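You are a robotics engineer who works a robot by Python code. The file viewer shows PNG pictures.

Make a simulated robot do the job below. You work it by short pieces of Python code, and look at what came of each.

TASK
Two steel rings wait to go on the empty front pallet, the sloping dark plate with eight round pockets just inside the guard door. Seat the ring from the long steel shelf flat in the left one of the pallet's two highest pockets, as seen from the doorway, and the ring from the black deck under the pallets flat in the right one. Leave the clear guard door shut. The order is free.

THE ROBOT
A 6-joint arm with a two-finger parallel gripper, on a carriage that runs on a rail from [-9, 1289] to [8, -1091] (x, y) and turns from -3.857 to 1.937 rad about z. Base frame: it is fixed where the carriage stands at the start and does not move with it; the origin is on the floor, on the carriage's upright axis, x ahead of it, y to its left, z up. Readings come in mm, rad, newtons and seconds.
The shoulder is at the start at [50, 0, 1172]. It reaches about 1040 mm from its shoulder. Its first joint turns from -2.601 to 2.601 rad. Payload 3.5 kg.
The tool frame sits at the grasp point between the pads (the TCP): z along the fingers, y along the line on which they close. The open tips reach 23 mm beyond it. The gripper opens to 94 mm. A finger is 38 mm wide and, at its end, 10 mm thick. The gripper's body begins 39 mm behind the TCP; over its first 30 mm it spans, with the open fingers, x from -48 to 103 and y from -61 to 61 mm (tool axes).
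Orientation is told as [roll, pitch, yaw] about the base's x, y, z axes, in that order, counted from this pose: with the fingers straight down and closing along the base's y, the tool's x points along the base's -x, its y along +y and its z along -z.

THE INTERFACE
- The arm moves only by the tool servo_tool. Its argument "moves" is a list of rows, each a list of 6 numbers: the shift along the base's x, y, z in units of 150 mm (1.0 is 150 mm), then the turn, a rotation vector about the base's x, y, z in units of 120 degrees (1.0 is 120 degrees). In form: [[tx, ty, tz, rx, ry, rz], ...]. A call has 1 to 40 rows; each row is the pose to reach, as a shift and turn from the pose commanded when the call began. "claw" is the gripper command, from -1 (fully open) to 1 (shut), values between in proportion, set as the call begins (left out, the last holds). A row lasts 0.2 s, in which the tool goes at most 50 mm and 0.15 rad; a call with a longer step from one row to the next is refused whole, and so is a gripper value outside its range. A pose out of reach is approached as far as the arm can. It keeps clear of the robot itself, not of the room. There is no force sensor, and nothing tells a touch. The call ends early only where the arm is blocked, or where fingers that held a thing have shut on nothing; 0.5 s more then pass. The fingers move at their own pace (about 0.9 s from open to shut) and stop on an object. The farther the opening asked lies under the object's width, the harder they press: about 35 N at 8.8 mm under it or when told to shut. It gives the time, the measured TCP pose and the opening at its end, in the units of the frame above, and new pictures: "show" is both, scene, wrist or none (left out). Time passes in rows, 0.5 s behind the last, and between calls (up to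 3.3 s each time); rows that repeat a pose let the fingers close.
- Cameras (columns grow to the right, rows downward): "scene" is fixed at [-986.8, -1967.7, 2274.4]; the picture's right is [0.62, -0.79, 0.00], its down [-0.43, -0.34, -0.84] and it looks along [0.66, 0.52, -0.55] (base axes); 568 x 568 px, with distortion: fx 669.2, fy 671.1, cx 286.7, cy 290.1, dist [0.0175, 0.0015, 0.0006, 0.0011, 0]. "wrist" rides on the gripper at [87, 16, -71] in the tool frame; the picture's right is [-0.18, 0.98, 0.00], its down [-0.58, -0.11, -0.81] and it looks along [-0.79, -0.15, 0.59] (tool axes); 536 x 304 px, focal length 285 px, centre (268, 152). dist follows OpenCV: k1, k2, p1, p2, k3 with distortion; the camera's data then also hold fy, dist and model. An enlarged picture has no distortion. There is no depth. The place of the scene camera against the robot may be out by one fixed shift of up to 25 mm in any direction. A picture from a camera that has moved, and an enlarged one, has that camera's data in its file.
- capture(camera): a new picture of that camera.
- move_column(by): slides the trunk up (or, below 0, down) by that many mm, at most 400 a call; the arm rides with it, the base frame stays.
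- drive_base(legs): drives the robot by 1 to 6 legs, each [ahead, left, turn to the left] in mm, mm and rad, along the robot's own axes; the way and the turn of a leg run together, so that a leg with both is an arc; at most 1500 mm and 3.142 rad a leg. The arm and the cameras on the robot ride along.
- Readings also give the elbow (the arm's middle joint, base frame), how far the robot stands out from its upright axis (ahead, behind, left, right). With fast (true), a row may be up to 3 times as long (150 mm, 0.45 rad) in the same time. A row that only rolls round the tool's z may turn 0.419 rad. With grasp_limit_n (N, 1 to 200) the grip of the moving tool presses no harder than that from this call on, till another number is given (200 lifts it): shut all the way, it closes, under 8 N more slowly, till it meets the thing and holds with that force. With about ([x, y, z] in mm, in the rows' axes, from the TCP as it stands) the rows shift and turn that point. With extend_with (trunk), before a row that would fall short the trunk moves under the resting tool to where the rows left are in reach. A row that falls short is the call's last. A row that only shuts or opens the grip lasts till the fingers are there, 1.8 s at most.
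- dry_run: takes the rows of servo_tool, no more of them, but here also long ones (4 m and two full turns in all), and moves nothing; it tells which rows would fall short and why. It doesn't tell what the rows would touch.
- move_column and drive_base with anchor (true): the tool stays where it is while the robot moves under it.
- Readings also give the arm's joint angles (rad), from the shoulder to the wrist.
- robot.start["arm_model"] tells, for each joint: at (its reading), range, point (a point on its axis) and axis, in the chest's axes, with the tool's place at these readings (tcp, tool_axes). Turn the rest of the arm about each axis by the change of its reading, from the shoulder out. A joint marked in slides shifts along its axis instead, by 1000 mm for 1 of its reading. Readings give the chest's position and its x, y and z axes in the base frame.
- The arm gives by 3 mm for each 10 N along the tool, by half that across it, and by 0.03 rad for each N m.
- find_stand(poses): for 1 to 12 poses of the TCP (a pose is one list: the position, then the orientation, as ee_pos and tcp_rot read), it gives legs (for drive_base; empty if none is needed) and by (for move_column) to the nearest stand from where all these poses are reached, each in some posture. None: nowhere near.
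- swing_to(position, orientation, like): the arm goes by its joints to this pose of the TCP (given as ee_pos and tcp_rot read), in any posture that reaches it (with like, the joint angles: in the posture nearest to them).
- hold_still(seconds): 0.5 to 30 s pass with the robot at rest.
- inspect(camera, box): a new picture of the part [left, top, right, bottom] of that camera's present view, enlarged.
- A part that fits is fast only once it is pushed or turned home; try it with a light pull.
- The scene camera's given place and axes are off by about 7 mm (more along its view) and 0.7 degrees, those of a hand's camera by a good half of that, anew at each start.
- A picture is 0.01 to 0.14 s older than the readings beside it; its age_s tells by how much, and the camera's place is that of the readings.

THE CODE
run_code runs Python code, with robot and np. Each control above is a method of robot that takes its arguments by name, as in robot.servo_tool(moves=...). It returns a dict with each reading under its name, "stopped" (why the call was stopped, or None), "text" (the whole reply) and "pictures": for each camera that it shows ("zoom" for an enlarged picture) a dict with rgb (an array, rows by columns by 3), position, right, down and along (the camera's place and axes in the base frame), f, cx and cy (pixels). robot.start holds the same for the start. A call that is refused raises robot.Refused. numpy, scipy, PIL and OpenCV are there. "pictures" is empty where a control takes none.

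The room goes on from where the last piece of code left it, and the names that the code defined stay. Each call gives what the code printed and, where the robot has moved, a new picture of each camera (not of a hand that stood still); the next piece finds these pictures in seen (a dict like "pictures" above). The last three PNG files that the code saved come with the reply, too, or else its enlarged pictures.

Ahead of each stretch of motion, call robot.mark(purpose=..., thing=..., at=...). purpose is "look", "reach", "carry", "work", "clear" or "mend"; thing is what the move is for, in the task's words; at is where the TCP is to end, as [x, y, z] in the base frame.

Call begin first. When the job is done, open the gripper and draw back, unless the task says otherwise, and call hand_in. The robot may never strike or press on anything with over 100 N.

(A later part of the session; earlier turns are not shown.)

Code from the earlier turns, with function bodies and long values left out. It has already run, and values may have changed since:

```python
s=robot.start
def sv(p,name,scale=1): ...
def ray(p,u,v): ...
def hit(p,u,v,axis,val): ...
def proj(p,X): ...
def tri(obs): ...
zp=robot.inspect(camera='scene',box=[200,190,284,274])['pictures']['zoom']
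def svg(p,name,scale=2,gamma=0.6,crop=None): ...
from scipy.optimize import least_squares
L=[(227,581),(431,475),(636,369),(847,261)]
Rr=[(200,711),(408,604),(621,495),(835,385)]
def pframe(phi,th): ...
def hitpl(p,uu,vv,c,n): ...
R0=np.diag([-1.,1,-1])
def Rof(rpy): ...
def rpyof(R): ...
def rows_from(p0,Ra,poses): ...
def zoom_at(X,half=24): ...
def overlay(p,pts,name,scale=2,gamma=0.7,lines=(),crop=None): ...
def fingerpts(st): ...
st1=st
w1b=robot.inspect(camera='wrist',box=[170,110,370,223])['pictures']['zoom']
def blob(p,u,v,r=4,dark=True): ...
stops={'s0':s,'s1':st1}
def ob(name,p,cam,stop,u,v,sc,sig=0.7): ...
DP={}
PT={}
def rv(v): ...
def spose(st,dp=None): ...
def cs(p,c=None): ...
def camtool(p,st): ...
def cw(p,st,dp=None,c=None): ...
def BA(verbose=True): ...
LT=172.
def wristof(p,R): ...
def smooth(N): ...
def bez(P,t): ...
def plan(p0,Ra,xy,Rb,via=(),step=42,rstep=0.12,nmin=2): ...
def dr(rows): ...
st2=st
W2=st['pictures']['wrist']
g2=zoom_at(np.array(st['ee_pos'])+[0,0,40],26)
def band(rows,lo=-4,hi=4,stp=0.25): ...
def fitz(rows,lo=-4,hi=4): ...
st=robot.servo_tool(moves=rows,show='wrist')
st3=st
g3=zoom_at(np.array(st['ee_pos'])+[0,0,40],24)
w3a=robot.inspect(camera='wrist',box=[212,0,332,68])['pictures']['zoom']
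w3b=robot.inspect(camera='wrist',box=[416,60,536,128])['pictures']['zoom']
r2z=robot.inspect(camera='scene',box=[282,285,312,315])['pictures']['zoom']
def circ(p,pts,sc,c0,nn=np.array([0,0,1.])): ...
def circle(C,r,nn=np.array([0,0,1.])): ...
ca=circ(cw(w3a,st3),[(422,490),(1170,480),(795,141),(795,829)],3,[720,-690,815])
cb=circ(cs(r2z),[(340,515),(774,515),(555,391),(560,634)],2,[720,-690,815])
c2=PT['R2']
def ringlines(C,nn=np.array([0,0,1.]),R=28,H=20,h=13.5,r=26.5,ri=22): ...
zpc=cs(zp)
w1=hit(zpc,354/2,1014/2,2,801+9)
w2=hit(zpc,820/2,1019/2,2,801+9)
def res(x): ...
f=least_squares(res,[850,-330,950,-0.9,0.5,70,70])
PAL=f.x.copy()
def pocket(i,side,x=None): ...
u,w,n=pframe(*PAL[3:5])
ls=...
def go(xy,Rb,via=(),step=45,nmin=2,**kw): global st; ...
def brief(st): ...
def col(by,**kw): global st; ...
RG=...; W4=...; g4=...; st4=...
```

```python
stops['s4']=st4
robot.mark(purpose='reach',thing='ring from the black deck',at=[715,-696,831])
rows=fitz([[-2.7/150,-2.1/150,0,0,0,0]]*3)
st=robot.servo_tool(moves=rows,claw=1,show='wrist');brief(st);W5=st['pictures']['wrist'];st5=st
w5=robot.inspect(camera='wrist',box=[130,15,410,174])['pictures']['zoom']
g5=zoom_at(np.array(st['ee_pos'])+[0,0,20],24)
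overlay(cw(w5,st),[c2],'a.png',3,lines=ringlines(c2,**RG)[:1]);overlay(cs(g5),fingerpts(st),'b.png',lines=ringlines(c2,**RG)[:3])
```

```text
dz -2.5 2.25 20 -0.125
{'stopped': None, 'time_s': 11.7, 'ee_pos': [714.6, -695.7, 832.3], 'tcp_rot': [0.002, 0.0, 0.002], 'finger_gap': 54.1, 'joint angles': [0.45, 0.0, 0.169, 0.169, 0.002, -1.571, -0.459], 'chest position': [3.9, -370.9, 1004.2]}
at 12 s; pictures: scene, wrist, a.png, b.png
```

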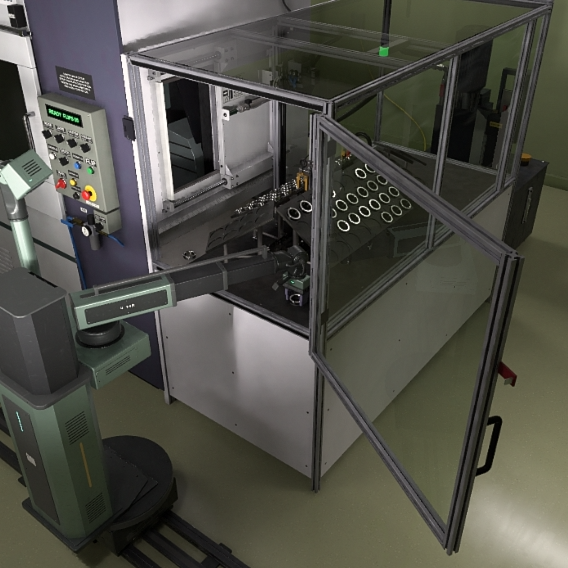

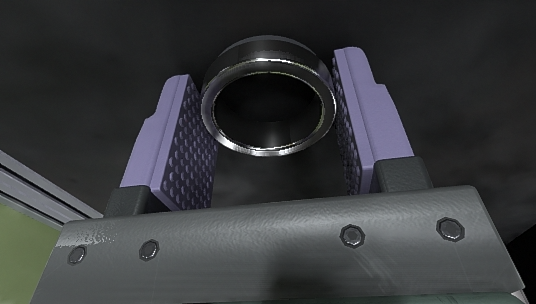

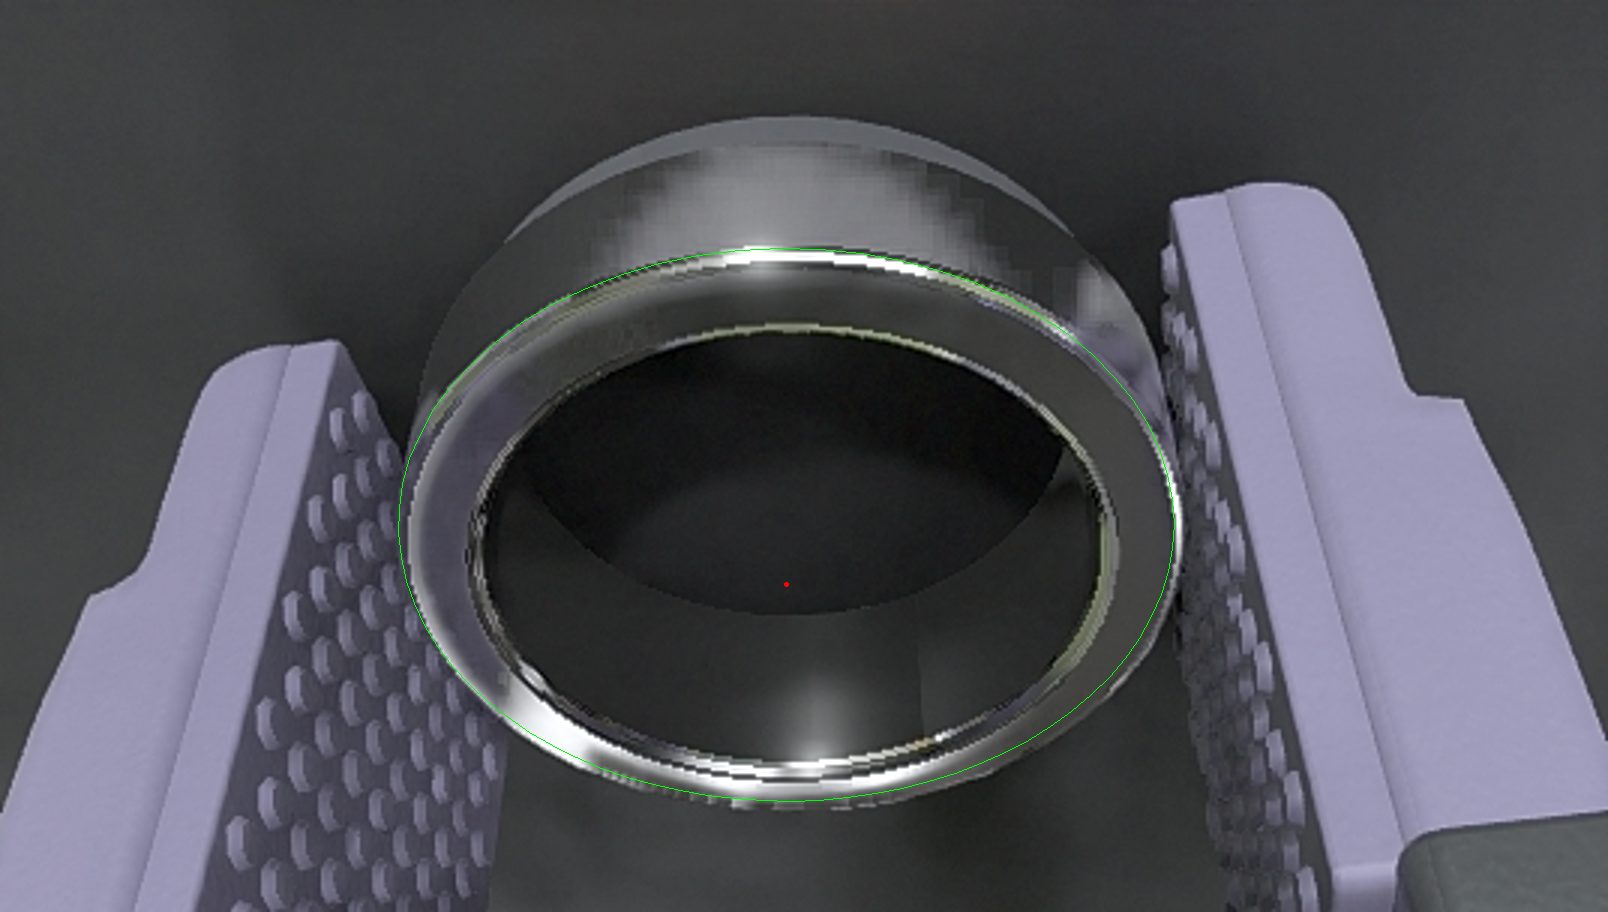

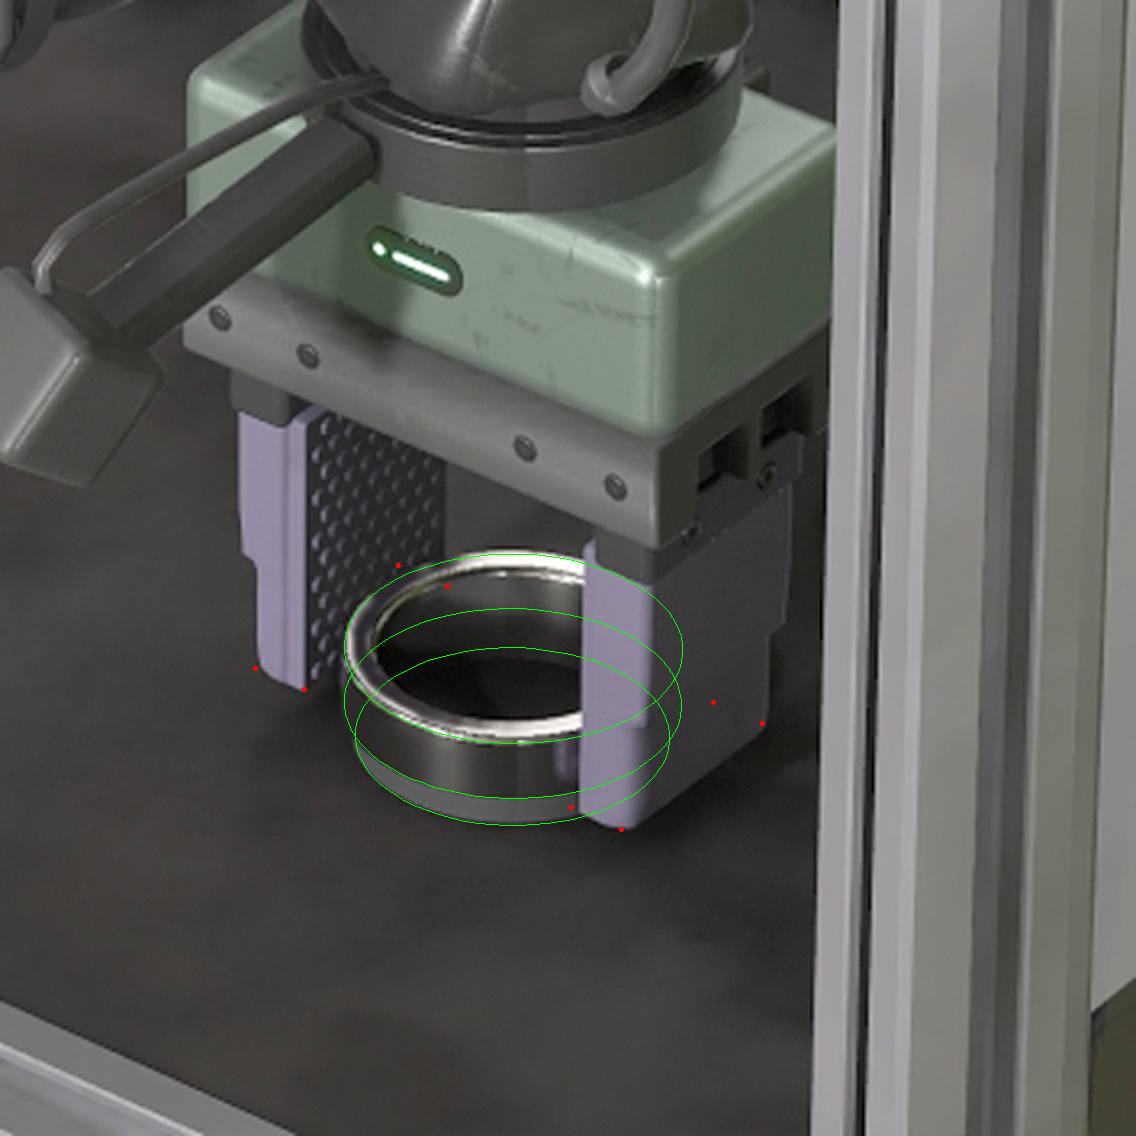

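```python
u,w,n=pframe(*PAL[3:5])
Rpl=rv(-w*PAL[4])@R0
print('neighbour corner',hit(zpc,1030/2,255/2,2,1075))
def tcp_for(side,ring=np.array([-0.5,0,30.2]),d=3.5): 
    u,w,n=pframe(*PAL[3:5]); return pocket(3,side)-4*n-d*u-Rpl@ring
TR_=tcp_for(-1);print(TR_)
wz=wristof(TR_,Rpl)[2]+55
def toolpts(g=27):
    P=[circle([0,0,30.2],27.3)[::6]]
    P.append([[x,sy*y,23] for x in(-19,19) for sy in(-1,1) for y in(g,g+10)])
    P.append([[x,y,-39] for x in(-48,103) for y in(-61,61)])
    return np.concatenate(P)
def palclear(p,R,g=27):
    X=toolpts(g)@R.T+p-PAL[:3]
    du=np.clip(np.abs(X@u-6)-158,0,None);dw=np.clip(np.abs(X@w)-86,0,None);dn=np.clip(np.abs(X@n+4)-4,0,None)
    return np.sqrt(du**2+dw**2+dn**2).min()
pp=np.array([715,-696,wz-LT])
print([round(palclear(*q)) for q in plan(pp,R0,TR_[:2],Rpl,step=20)],wz-1003.8)
```

```text
neighbour corner [ 859.07  -482.713 1075.   ]
[ 791.1   -443.805 1068.817]
[125, 115, 104, 91, 80, 68, 50, 33, 17, 12, 9, 15, 21, 27, 34, 39, 44] 269.1428201464887
at 12 s; pictures: none, as the robot has not moved
```

```python
wz=wristof(TR_,Rpl)[2]+60
pp=np.array([715,-696,wz-LT])
cl=[round(palclear(*q)) for q in plan(pp,R0,TR_[:2],Rpl,via=[(680,-420)],step=20)];print(cl)
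assert min(cl)>25
robot.mark(purpose='carry',thing='ring from the black deck',at=[float(x) for x in TR_])
col(wz-1003.8)
assert st['finger_gap']>50
go(TR_[:2],Rpl,via=[(680,-420)],step=42,show='wrist')
st6=st;W6=st['pictures']['wrist']
g6=zoom_at(np.array(st['ee_pos'])+[10,0,-20],26)
def held(st,ring=np.array([-0.5,0,12.2])):
    p,R=spose(st);return p+R@ring,-R[:,2]
def pocklines(): return [circle(pocket(i,sd),32.5,n) for i in (2,3) for sd in(1,-1)]
overlay(cw(W6,st),[],'a.png',3,lines=pocklines()[2:]+ringlines(*held(st),**RG)[:1]);overlay(cs(g6),fingerpts(st),'b.png',lines=pocklines()+ringlines(*held(st),**RG)[:3])
```

```text
[128, 119, 108, 97, 86, 77, 63, 50, 39, 32, 26, 28, 34, 40, 44, 47, 48]
{'stopped': None, 'time_s': 15.1, 'ee_pos': [715.4, -698.1, 1107.0], 'tcp_rot': [0.002, 0.0, 0.002], 'finger_gap': 54.1, 'joint angles': [0.45, 0.0, 0.169, 0.169, 0.002, -1.571, -0.459], 'chest position': [2.7, -369.8, 1279.0]}
dz -0.5 1.75 10 0.625
{'stopped': None, 'time_s': 17.2, 'ee_pos': [788.2, -442.2, 1129.2], 'tcp_rot': [-0.435, -0.313, 0.066], 'finger_gap': 54.1, 'joint angles': [-0.003, 0.0, 0.141, 0.141, -0.435, -1.258, 0.07], 'chest position': [3.2, -369.8, 1276.7]}
at 17 s; pictures: scene, wrist, a.png, b.png
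```

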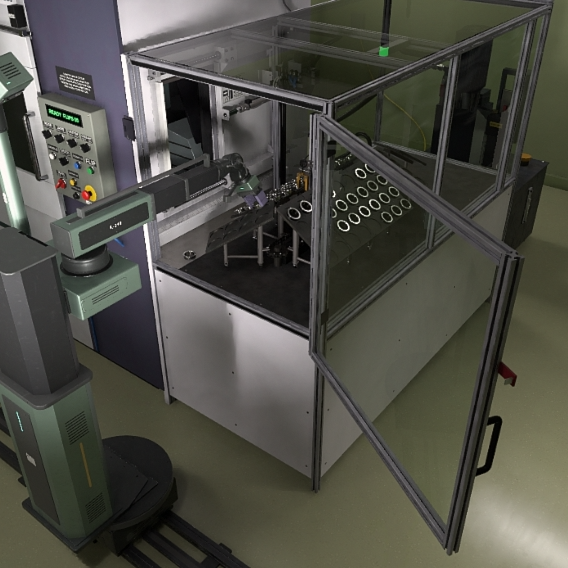

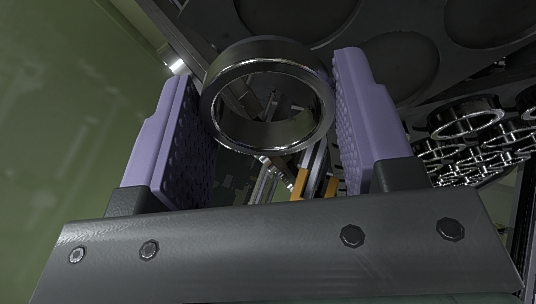

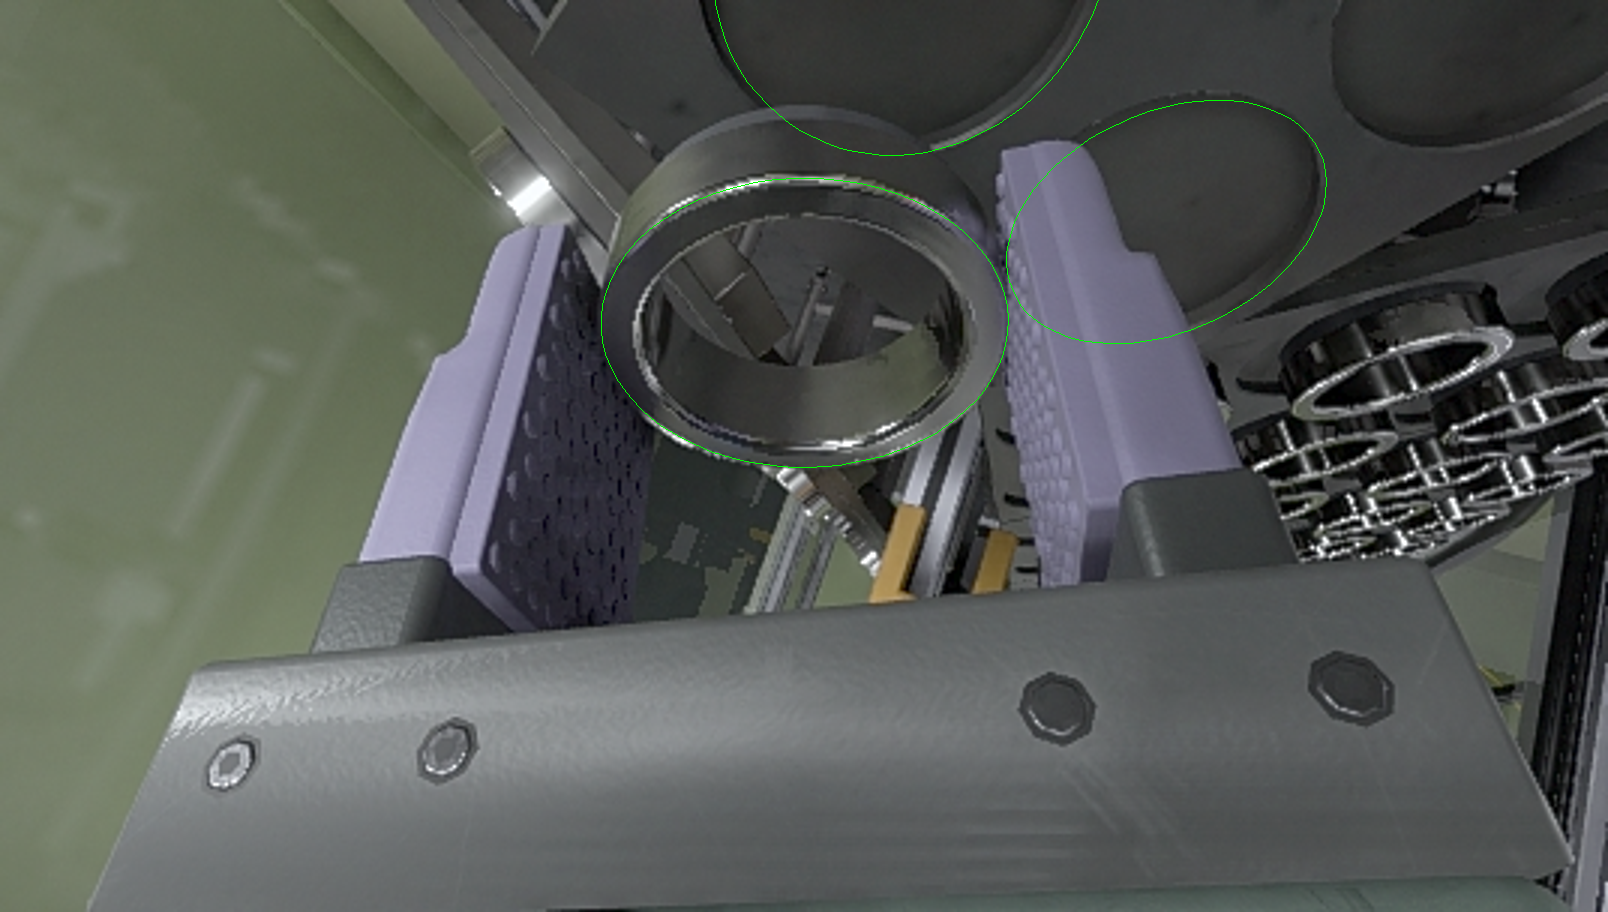

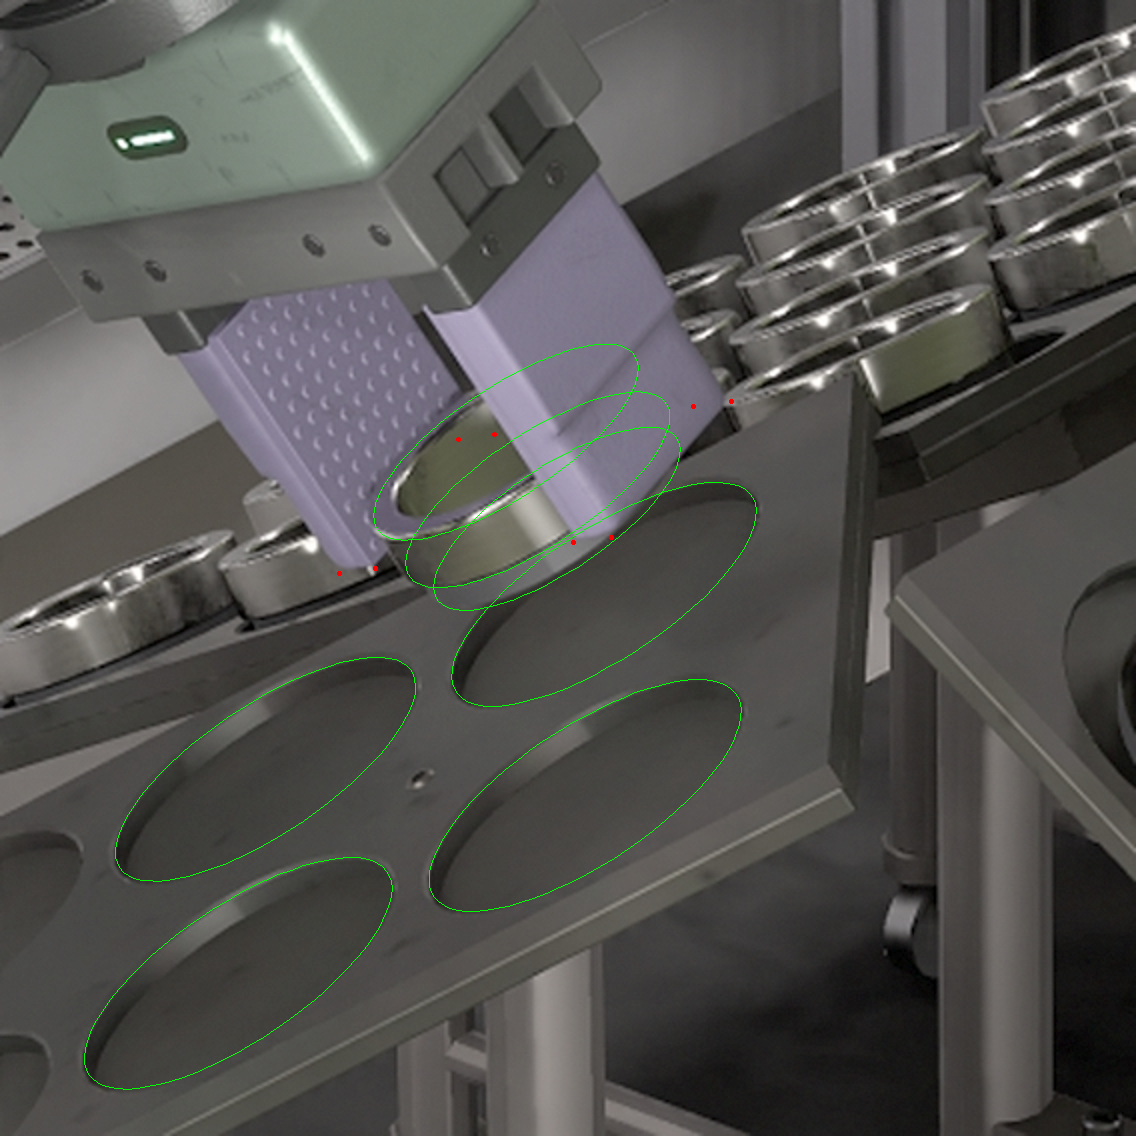

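```python
w6a=robot.inspect(camera='wrist',box=[215,0,385,96])['pictures']['zoom']
w6b=robot.inspect(camera='wrist',box=[336,0,536,113])['pictures']['zoom']
svg(w6a,'a.png',3,0.45);svg(w6b,'b.png',3,0.45)
print(camtool(W6,st6))
```

```text
(array([ 85.321,  16.374, -70.626]), array([[-0.184, -0.582, -0.792],
       [ 0.983, -0.109, -0.148],
       [-0.001, -0.806,  0.592]]))
at 17 s; pictures: a.png, b.png
```

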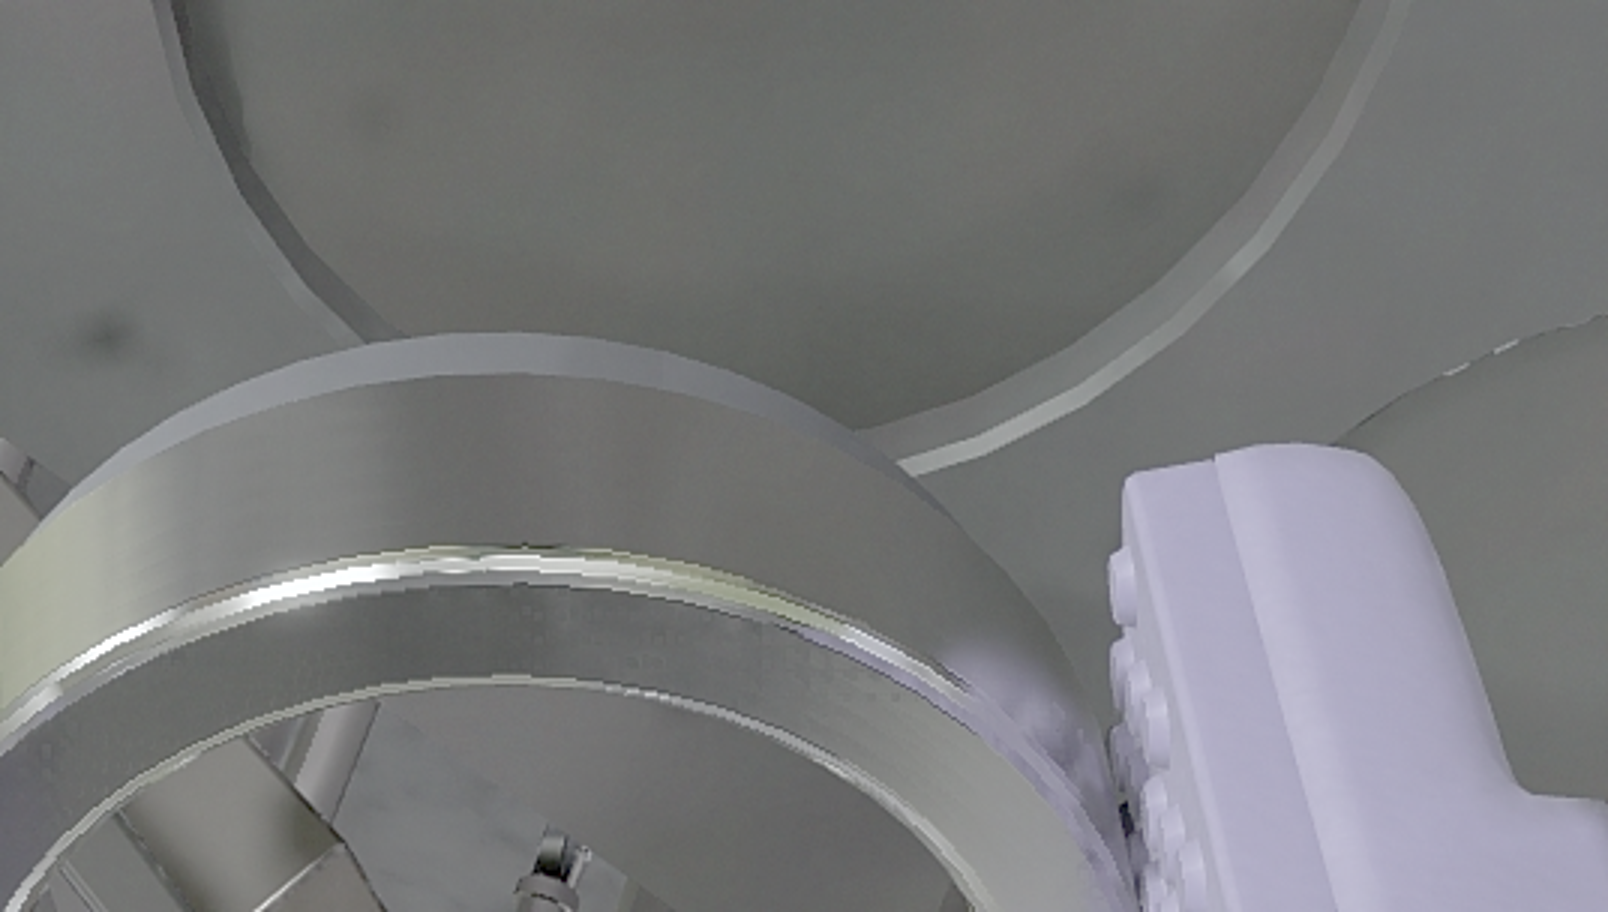

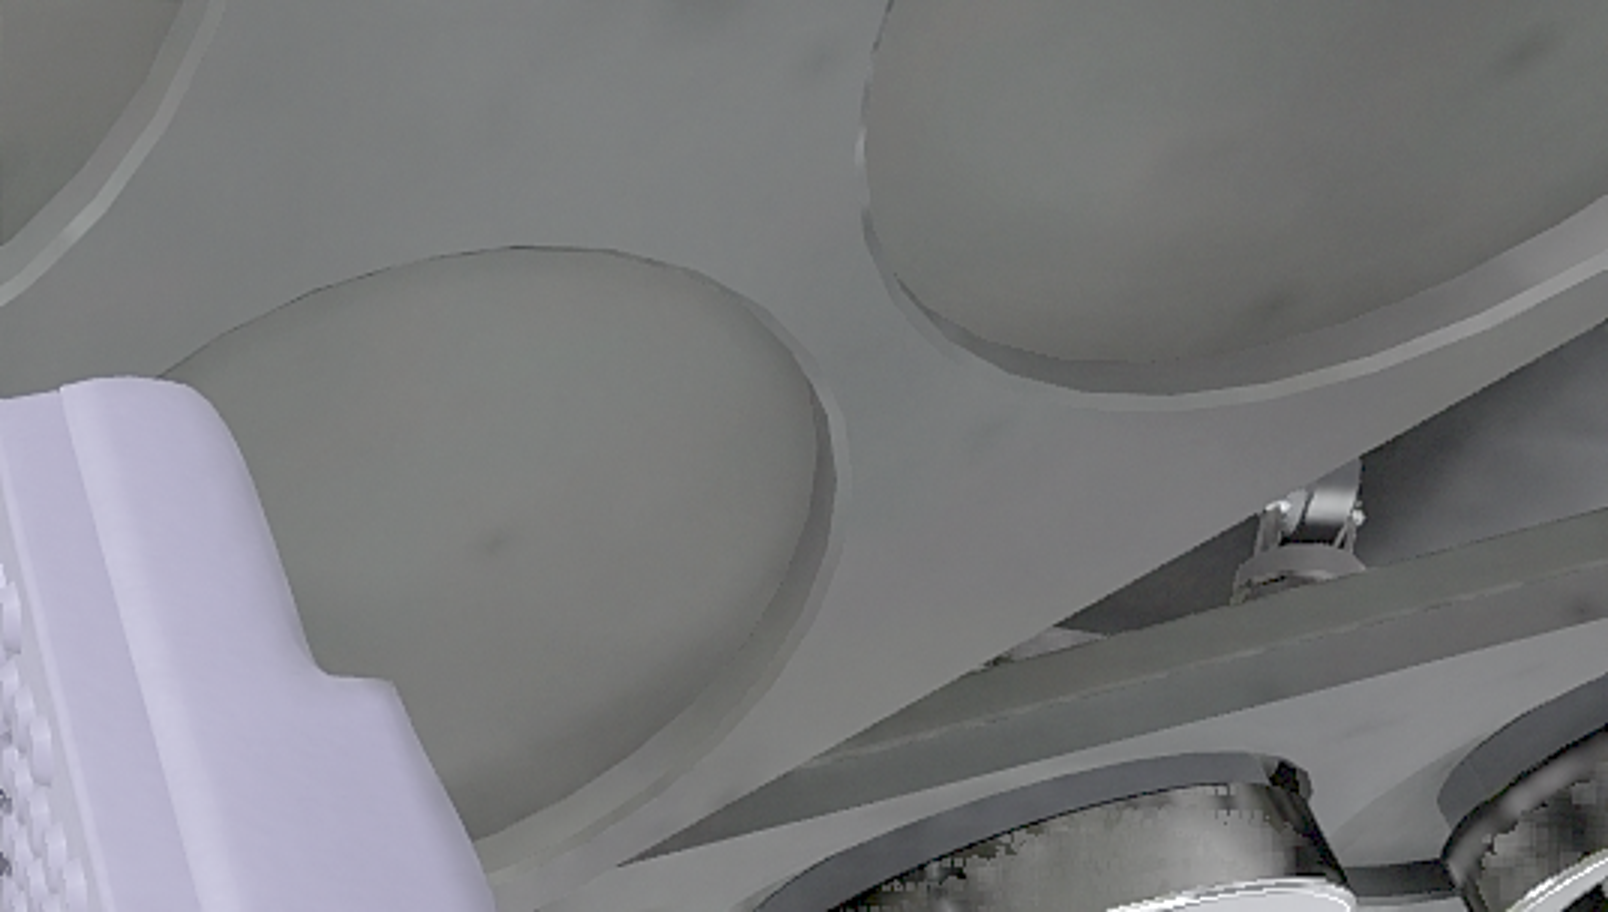

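```python
stops['s6']=st6
for nme,uv in dict(t_s1=(380,235),t_s2=(313,245),t_s3=(155,271),t_s4=(91,280)).items(): ob(nme,g6,'s','s6',*uv,2,1)
for nme,uv in dict(t_A=(209,639),t_B=(680,846),t_s1=(616,477),t_s2=(525,438),t_s3=(308,346),t_s4=(220,308)).items(): ob(nme,g4,'s','s4',*uv,2,1)
ob('R2',W4,'w','s4',784.5,344.5,3,0.5)
E={(3,-1):(w6a,[(152,0),(176,95),(288,293),(985,456),(1088,402),(1185,332),(1270,248),(1342,150),(1408,5)]),
(3,1):(w6b,[(160,376),(315,290),(515,245),(612,248),(697,268),(820,365),(850,450),(838,560),(780,680),(690,775)]),
(2,1):(w6b,[(886,3),(856,150),(862,235),(1000,378),(1090,407),(1175,410),(1280,398),(1385,370),(1500,325),(1605,270)])}
for (i,sd),(p,pts) in E.items():
    cc=circ(cw(p,st6),pts,3,pocket(i,sd),n);print(i,sd,cc,pocket(i,sd))
    nm='P%d%s'%(i,'L' if sd>0 else 'R');ob(nm,p,'w','s6',*cc[2],1,1.5);ob(nm,zp,'s',None,*proj(zpc,pocket(i,sd))[0],1,0.5)
BA()
for (i,sd),(p,pts) in E.items():
    nm='P%d%s'%(i,'L' if sd>0 else 'R');print(nm,circ(cw(p,st6,DP['s6']),pts,3,PT[nm],n))
for dpt in(3.5,4,5):print(dpt,circ(cw(w6a,st6,DP['s6']),[(250,165),(310,255),(400,332),(870,428),(965,398),(1065,347),(1160,280),(1243,197),(1313,103),(1358,3)],3,PT['P3R']-dpt*n,n)[:2],PT['P3R']-dpt*n)
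print(DP['s6'])
```

```text
3 -1 (array([ 800.424, -458.576, 1048.598]), np.float64(33.90501470230296), array([261.875, -18.667]), np.float64(0.1018348439327923)) [ 801.329 -456.57  1047.997]
3 1 (array([ 864.413, -409.675, 1048.539]), np.float64(34.12138340879107), array([127.854, 213.329]), np.float64(0.30494407155252645)) [ 864.972 -408.062 1047.997]
2 1 (array([ 825.204, -358.707, 1011.582]), np.float64(34.37505750078975), array([494.049, -27.235]), np.float64(0.37053428473340233)) [ 826.647 -357.78  1011.661]
scene [  9.432  -0.173 -22.293] [-1.707 -0.113 -2.107] sd [1.725 2.553 2.801] [1.082 1.019 0.827]
wrist [-4.245  0.257  3.134] [-4.887  6.367  3.304] sd [0.252 0.186 0.526] [1.359 1.285 1.482]
tool [ 18.697  47.712  22.933  26.377  39.42   21.631 -48.226] cost 27.031765513095714 115
BL [578.692 -71.889 119.479] [4.273 4.445 5.899]
BM [ 581.461 -466.781  120.802] [2.648 2.21  3.742]
BR [ 585.225 -853.312  118.833] [1.921 1.351 2.702]
CL [579.02  -71.49  419.223] [4.259 4.12  4.849]
CM [ 581.574 -466.749  419.814] [2.049 1.639 2.45 ]
CR [ 584.676 -853.602  419.587] [1.59  1.014 1.87 ]
FL [ 578.627 -911.304   -0.085] [1.782 1.463 1.765]
P2L [ 825.168 -358.717 1011.961] [0.956 0.706 0.891]
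P3L [ 863.143 -409.682 1049.079] [0.835 0.592 0.733]
P3R [ 799.658 -458.211 1049.183] [0.597 0.481 0.66 ]
R2 [ 714.926 -696.27   819.325] [0.592 0.41  0.757]
TM [ 581.505 -466.426  719.702] [1.848 1.257 1.619]
TR [ 586.791 -854.297  718.51 ] [9.347 1.197 6.168]
WH [ 829.101 -421.215  807.356] [8.321 7.364 7.109]
P3R (array([ 799.779, -458.264, 1049.25 ]), np.float64(33.74914796497587), array([261.85 , -18.823]), np.float64(0.10237383630069985))
P3L (array([ 863.481, -409.629, 1049.173]), np.float64(33.92246290649423), array([127.961, 213.269]), np.float64(0.29846321003198284))
P2L (array([ 825.003, -358.742, 1011.914]), np.float64(34.30646799533069), array([493.881, -27.2  ]), np.float64(0.36702239494504596))
3.5 (array([ 799.812, -459.767, 1045.911]), np.float64(32.84404884021332)) [ 800.716 -459.598 1046.149]
4 (array([ 800.177, -459.946, 1045.544]), np.float64(32.95309257135748)) [ 800.867 -459.796 1045.715]
5 (array([ 800.909, -460.306, 1044.809]), np.float64(33.171180403222706)) [ 801.169 -460.192 1044.848]
[ 0.042  0.058  0.171  0.     0.    -0.   ]
at 17 s; pictures: none, as the robot has not moved
```

```python
PK={-1:np.array([799.7,-458.2,1049.2]),1:np.array([863.3,-409.7,1049.15])}
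def tcp_for(side,ring=np.array([-0.5,0,30.2]),d=4,R=None): return PK[side]-4.3*n-d*u-(Rpl if R is None else R)@ring
TR_=tcp_for(-1);print(TR_)
robot.mark(purpose='carry',thing='ring from the black deck',at=[float(x) for x in TR_])
go(TR_[:2],Rpl,nmin=1)
err=np.array(st['ee_pos'])-TR_;print(err)
if np.linalg.norm(err[:2])<2.2:
    col(-59.5)
def look(name=''):
    global Wc,gc
    Wc=robot.inspect(camera='wrist',box=[108,0,428,181])['pictures']['zoom']
    gc=zoom_at(np.array(st['ee_pos'])+[5,-5,-5],20)
    pl=[circle(PK[k],33.7,n) for k in PK]
    overlay(cw(Wc,st),[],'a.png',3,0.5,lines=pl+ringlines(*held(st),**RG)[:1]);overlay(cs(gc),[],'b.png',2,0.6)
    print('cam in tool',camtool(Wc,st)[0])
look()
def ringrel(st,side,ring=np.array([-0.5,0,30.2])):
    p,R=spose(st);X=p+R@ring-PK[side];return np.array([X@u,X@w,X@n])
print(ringrel(st,-1))
```

```text
[ 789.299 -445.21  1069.511]
dz -3.25 2.25 23 -0.5
{'stopped': None, 'time_s': 17.7, 'ee_pos': [792.0, -444.6, 1127.0], 'tcp_rot': [-0.427, -0.308, 0.065], 'finger_gap': 54.1, 'joint angles': [0.002, 0.0, 0.143, 0.143, -0.424, -1.26, 0.061], 'chest position': [3.5, -369.8, 1276.4]}
[ 2.701  0.61  57.489]
cam in tool [ 86.722  14.32  -73.718]
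[25.624  2.539 44.969]
at 18 s; pictures: scene, wrist, a.png, b.png
```

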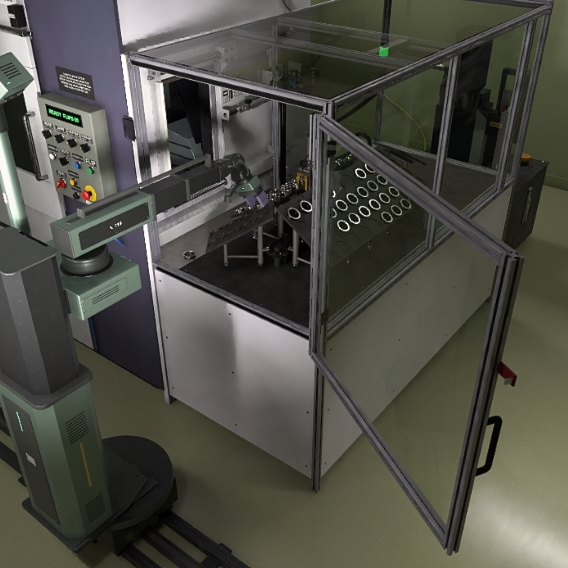

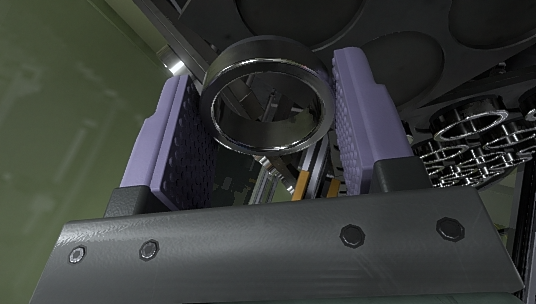

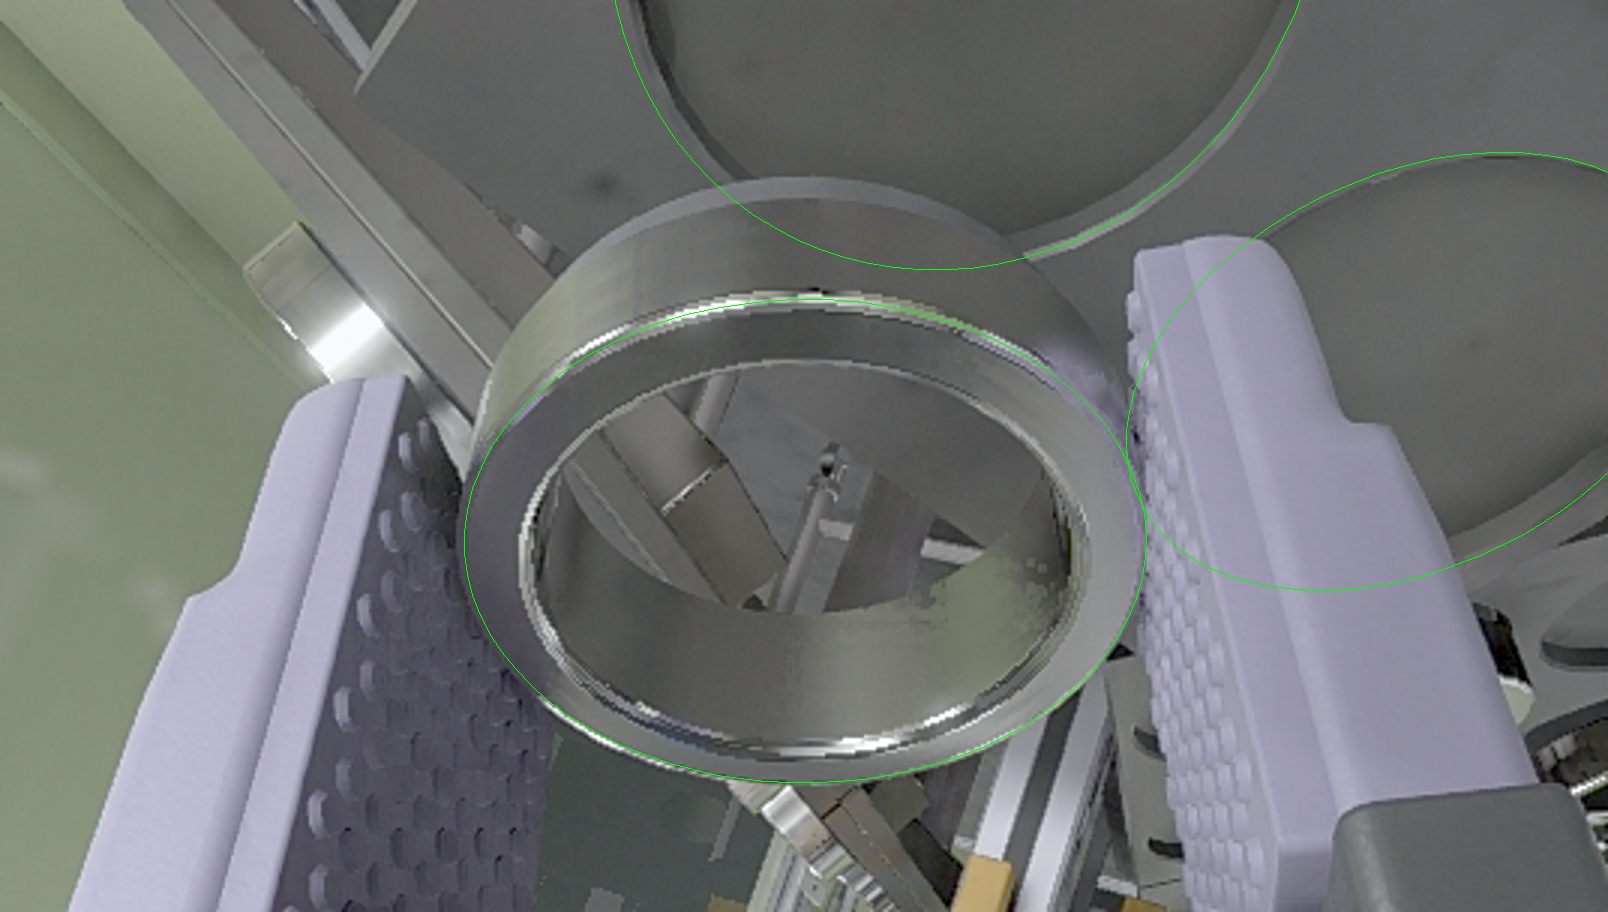

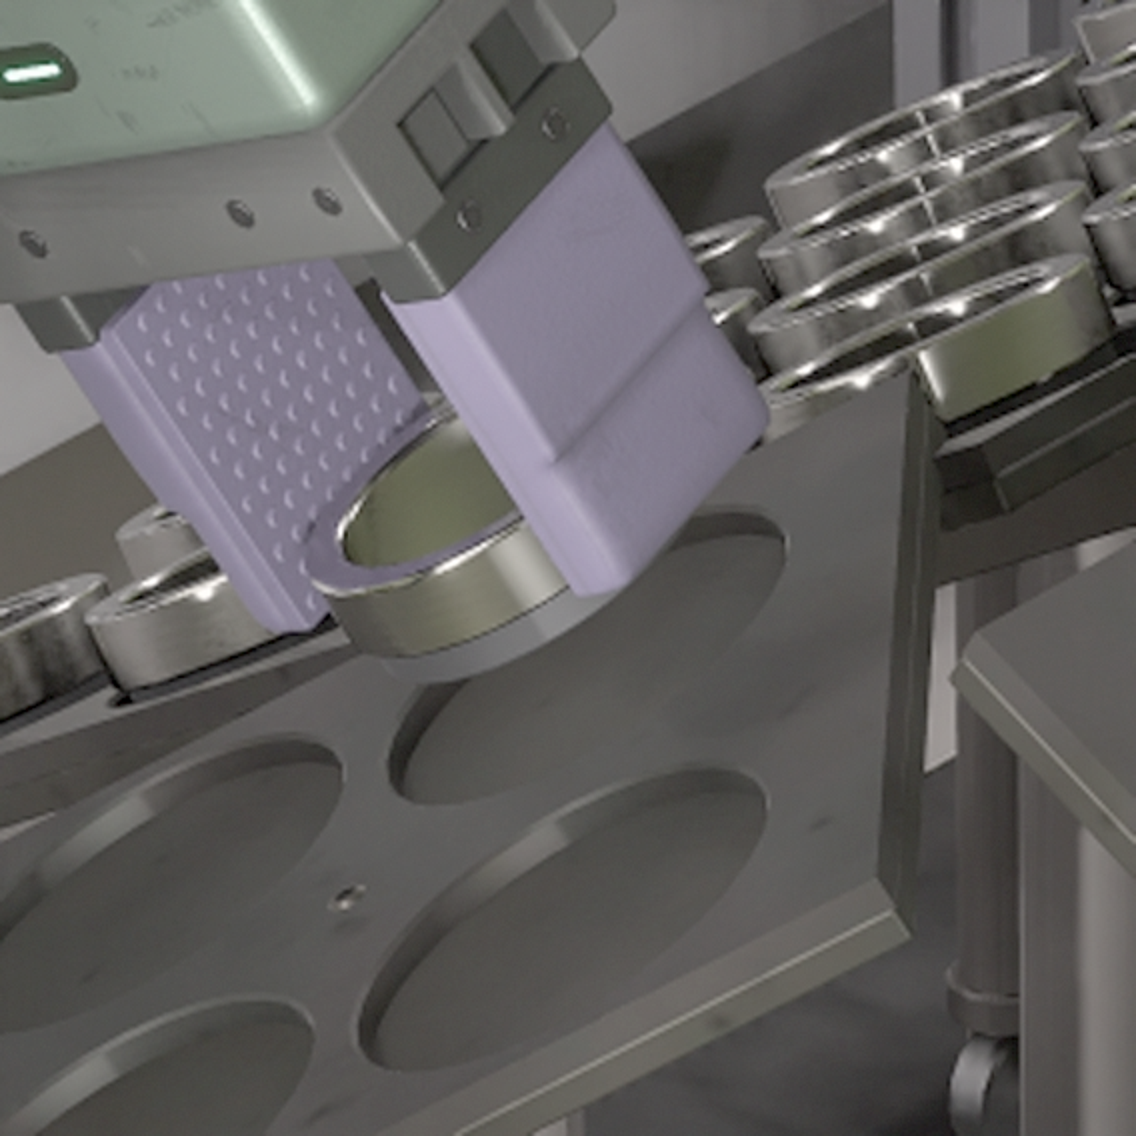

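```python
robot.mark(purpose='carry',thing='ring from the black deck',at=[791,-444.6,1069.7])
col(-58.7)
look();print(ringrel(st,-1))
def fk(st):
    m=s['arm_model'];q=np.array(st['joint angles']);p=np.array(m['tcp'],float);R=np.array(m['tool_axes'],float).T
    for i in range(6,-1,-1):
        d=q[i]-m['at'][i];ax=np.array(m['axis'][i],float);pt=np.array(m['point'][i],float)
        if m['slides'][i]: p=p+ax*d*1000
        else: D=rv(ax*d);p=pt+D@(p-pt);R=D@R
    C=np.array(st['chest axes']).T
    return np.array(st['chest position'])+C@p,C@R
for k in (s,st1,st2,st3,st4,st5,st6,st): print(fk(k)[0]-k['ee_pos'])
```

```text
{'stopped': None, 'time_s': 18.9, 'ee_pos': [791.2, -444.4, 1069.3], 'tcp_rot': [-0.427, -0.31, 0.065], 'finger_gap': 54.1, 'joint angles': [0.002, 0.0, 0.143, 0.143, -0.424, -1.26, 0.063], 'chest position': [3.4, -371.0, 1218.3]}
cam in tool [ 86.753  16.481 -71.254]
[-3.652  2.068 -4.736]
[-1.129 -1.366 -0.5  ]
[-0.963  0.019 -1.207]
[-0.112  1.821 -0.822]
[-1.219  1.233 -0.735]
[-0.427 -0.095  1.2  ]
[ 1.784 -0.584 -0.171]
[-0.371  0.37  -0.787]
[ 0.125 -0.662 -0.291]
at 19 s; pictures: scene, wrist, a.png, b.png
```

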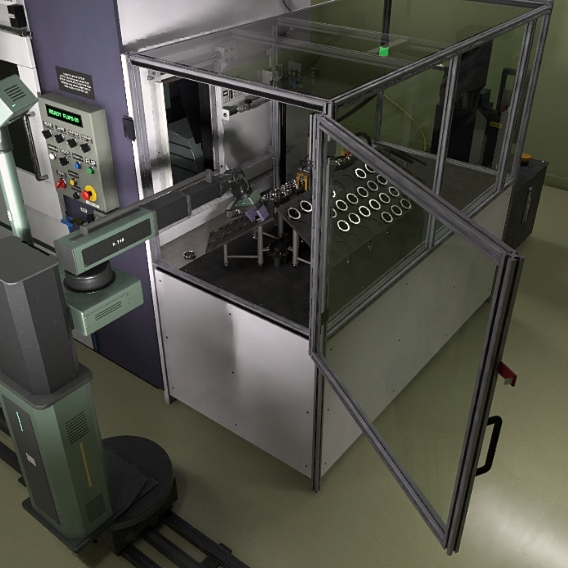

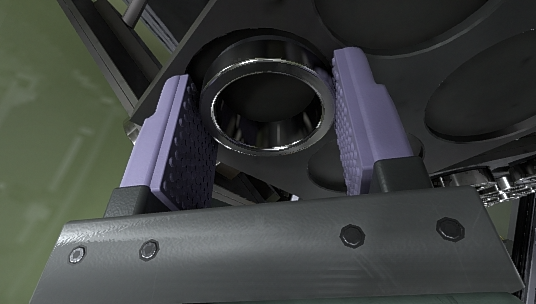

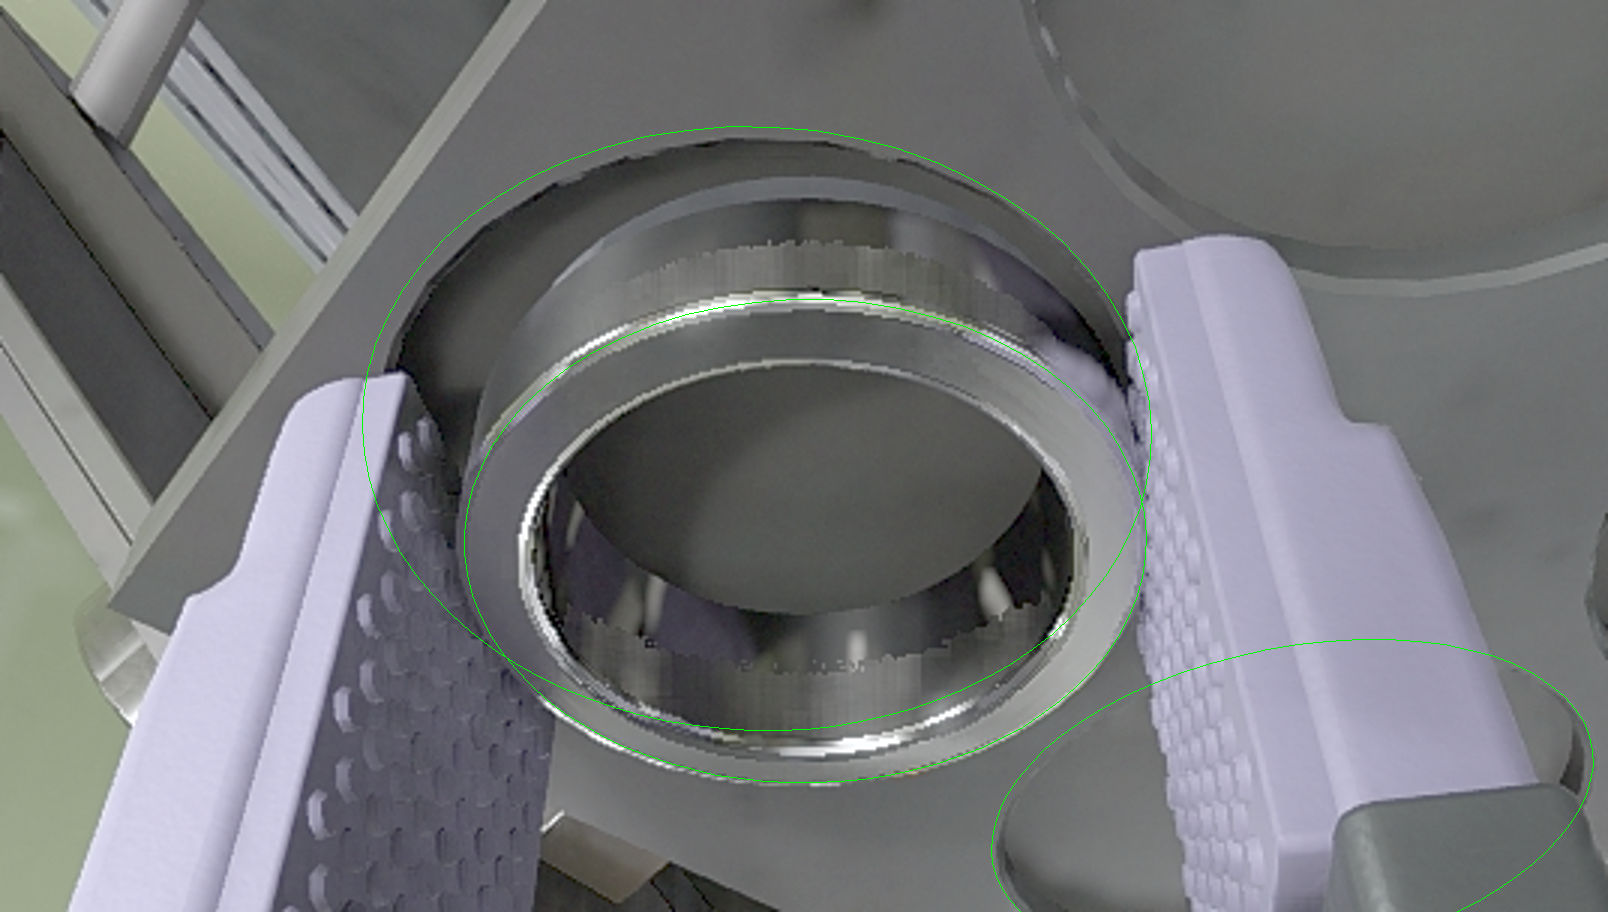

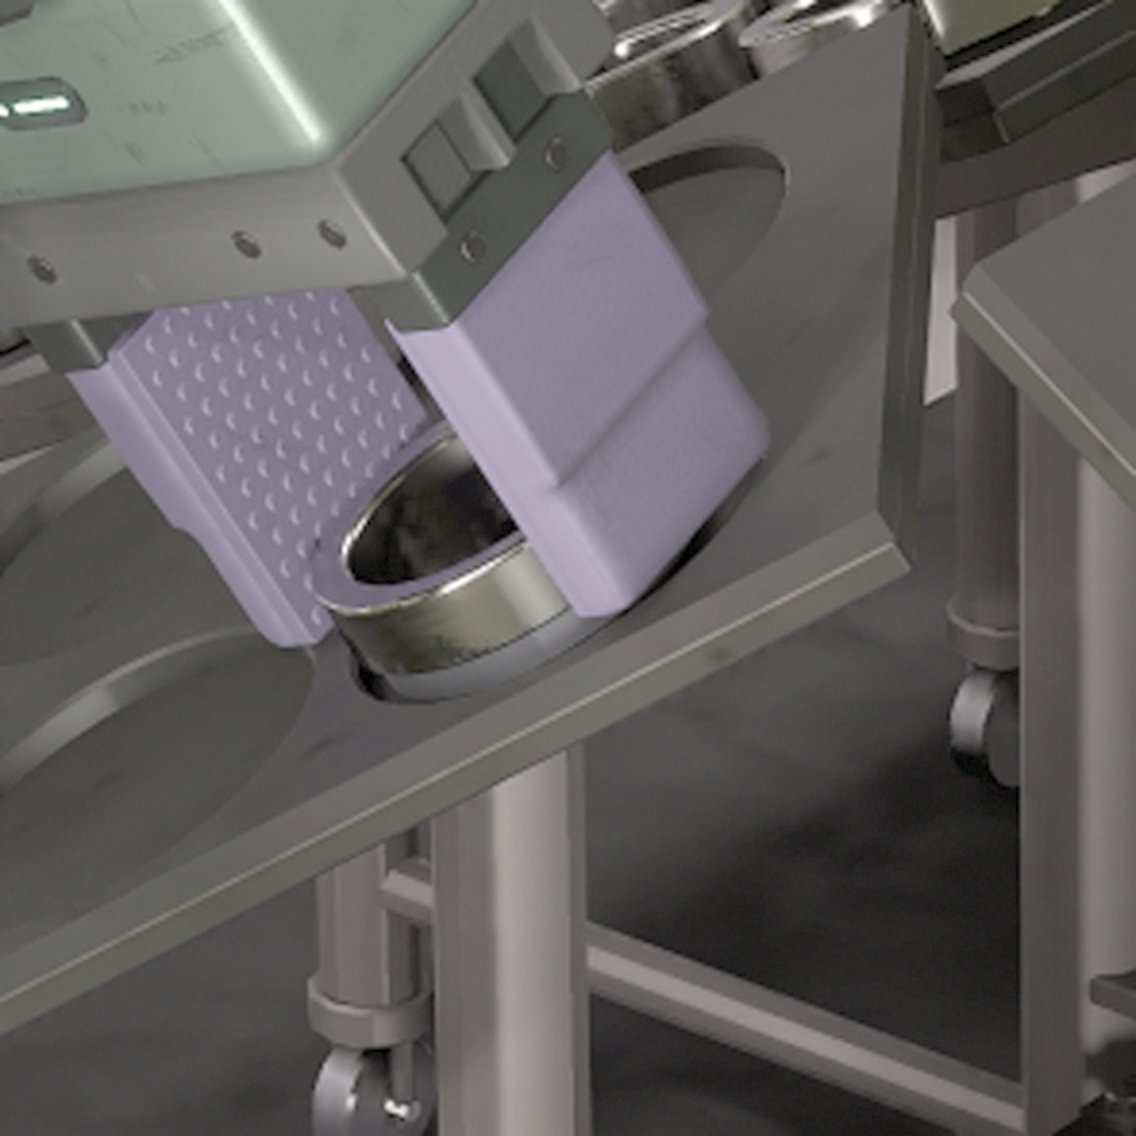

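```python
robot.mark(purpose='clear',thing='ring from the black deck',at=[791,-444.5,1105])
st=robot.servo_tool(moves=[[0,0,0,0,0,0]],claw=-1);brief(st)
if st['finger_gap']>85: col(36)
look()
def seated(side,du=-6.5,dw=0,dn=-4.3): return PK[side]+du*u+dw*w+(18+dn)*n
overlay(cw(Wc,st),[],'a.png',3,0.5,lines=[circle(PK[-1],33.7,n)]+ringlines(seated(-1),n,**RG)[:1]);overlay(cs(gc),[],'b.png',2,0.6,lines=ringlines(seated(-1),n,**RG)[:1])
```

```text
{'stopped': None, 'time_s': 19.9, 'ee_pos': [791.2, -444.4, 1069.3], 'tcp_rot': [-0.427, -0.308, 0.065], 'finger_gap': 94.0, 'joint angles': [0.002, 0.0, 0.143, 0.143, -0.424, -1.26, 0.061], 'chest position': [3.3, -370.9, 1218.3]}
{'stopped': None, 'time_s': 20.7, 'ee_pos': [789.6, -444.1, 1106.1], 'tcp_rot': [-0.427, -0.308, 0.065], 'finger_gap': 94.0, 'joint angles': [0.002, 0.0, 0.143, 0.143, -0.424, -1.26, 0.061], 'chest position': [1.6, -370.0, 1255.9]}
cam in tool [ 85.914  14.528 -71.34 ]
at 21 s; pictures: scene, wrist, a.png, b.png
```

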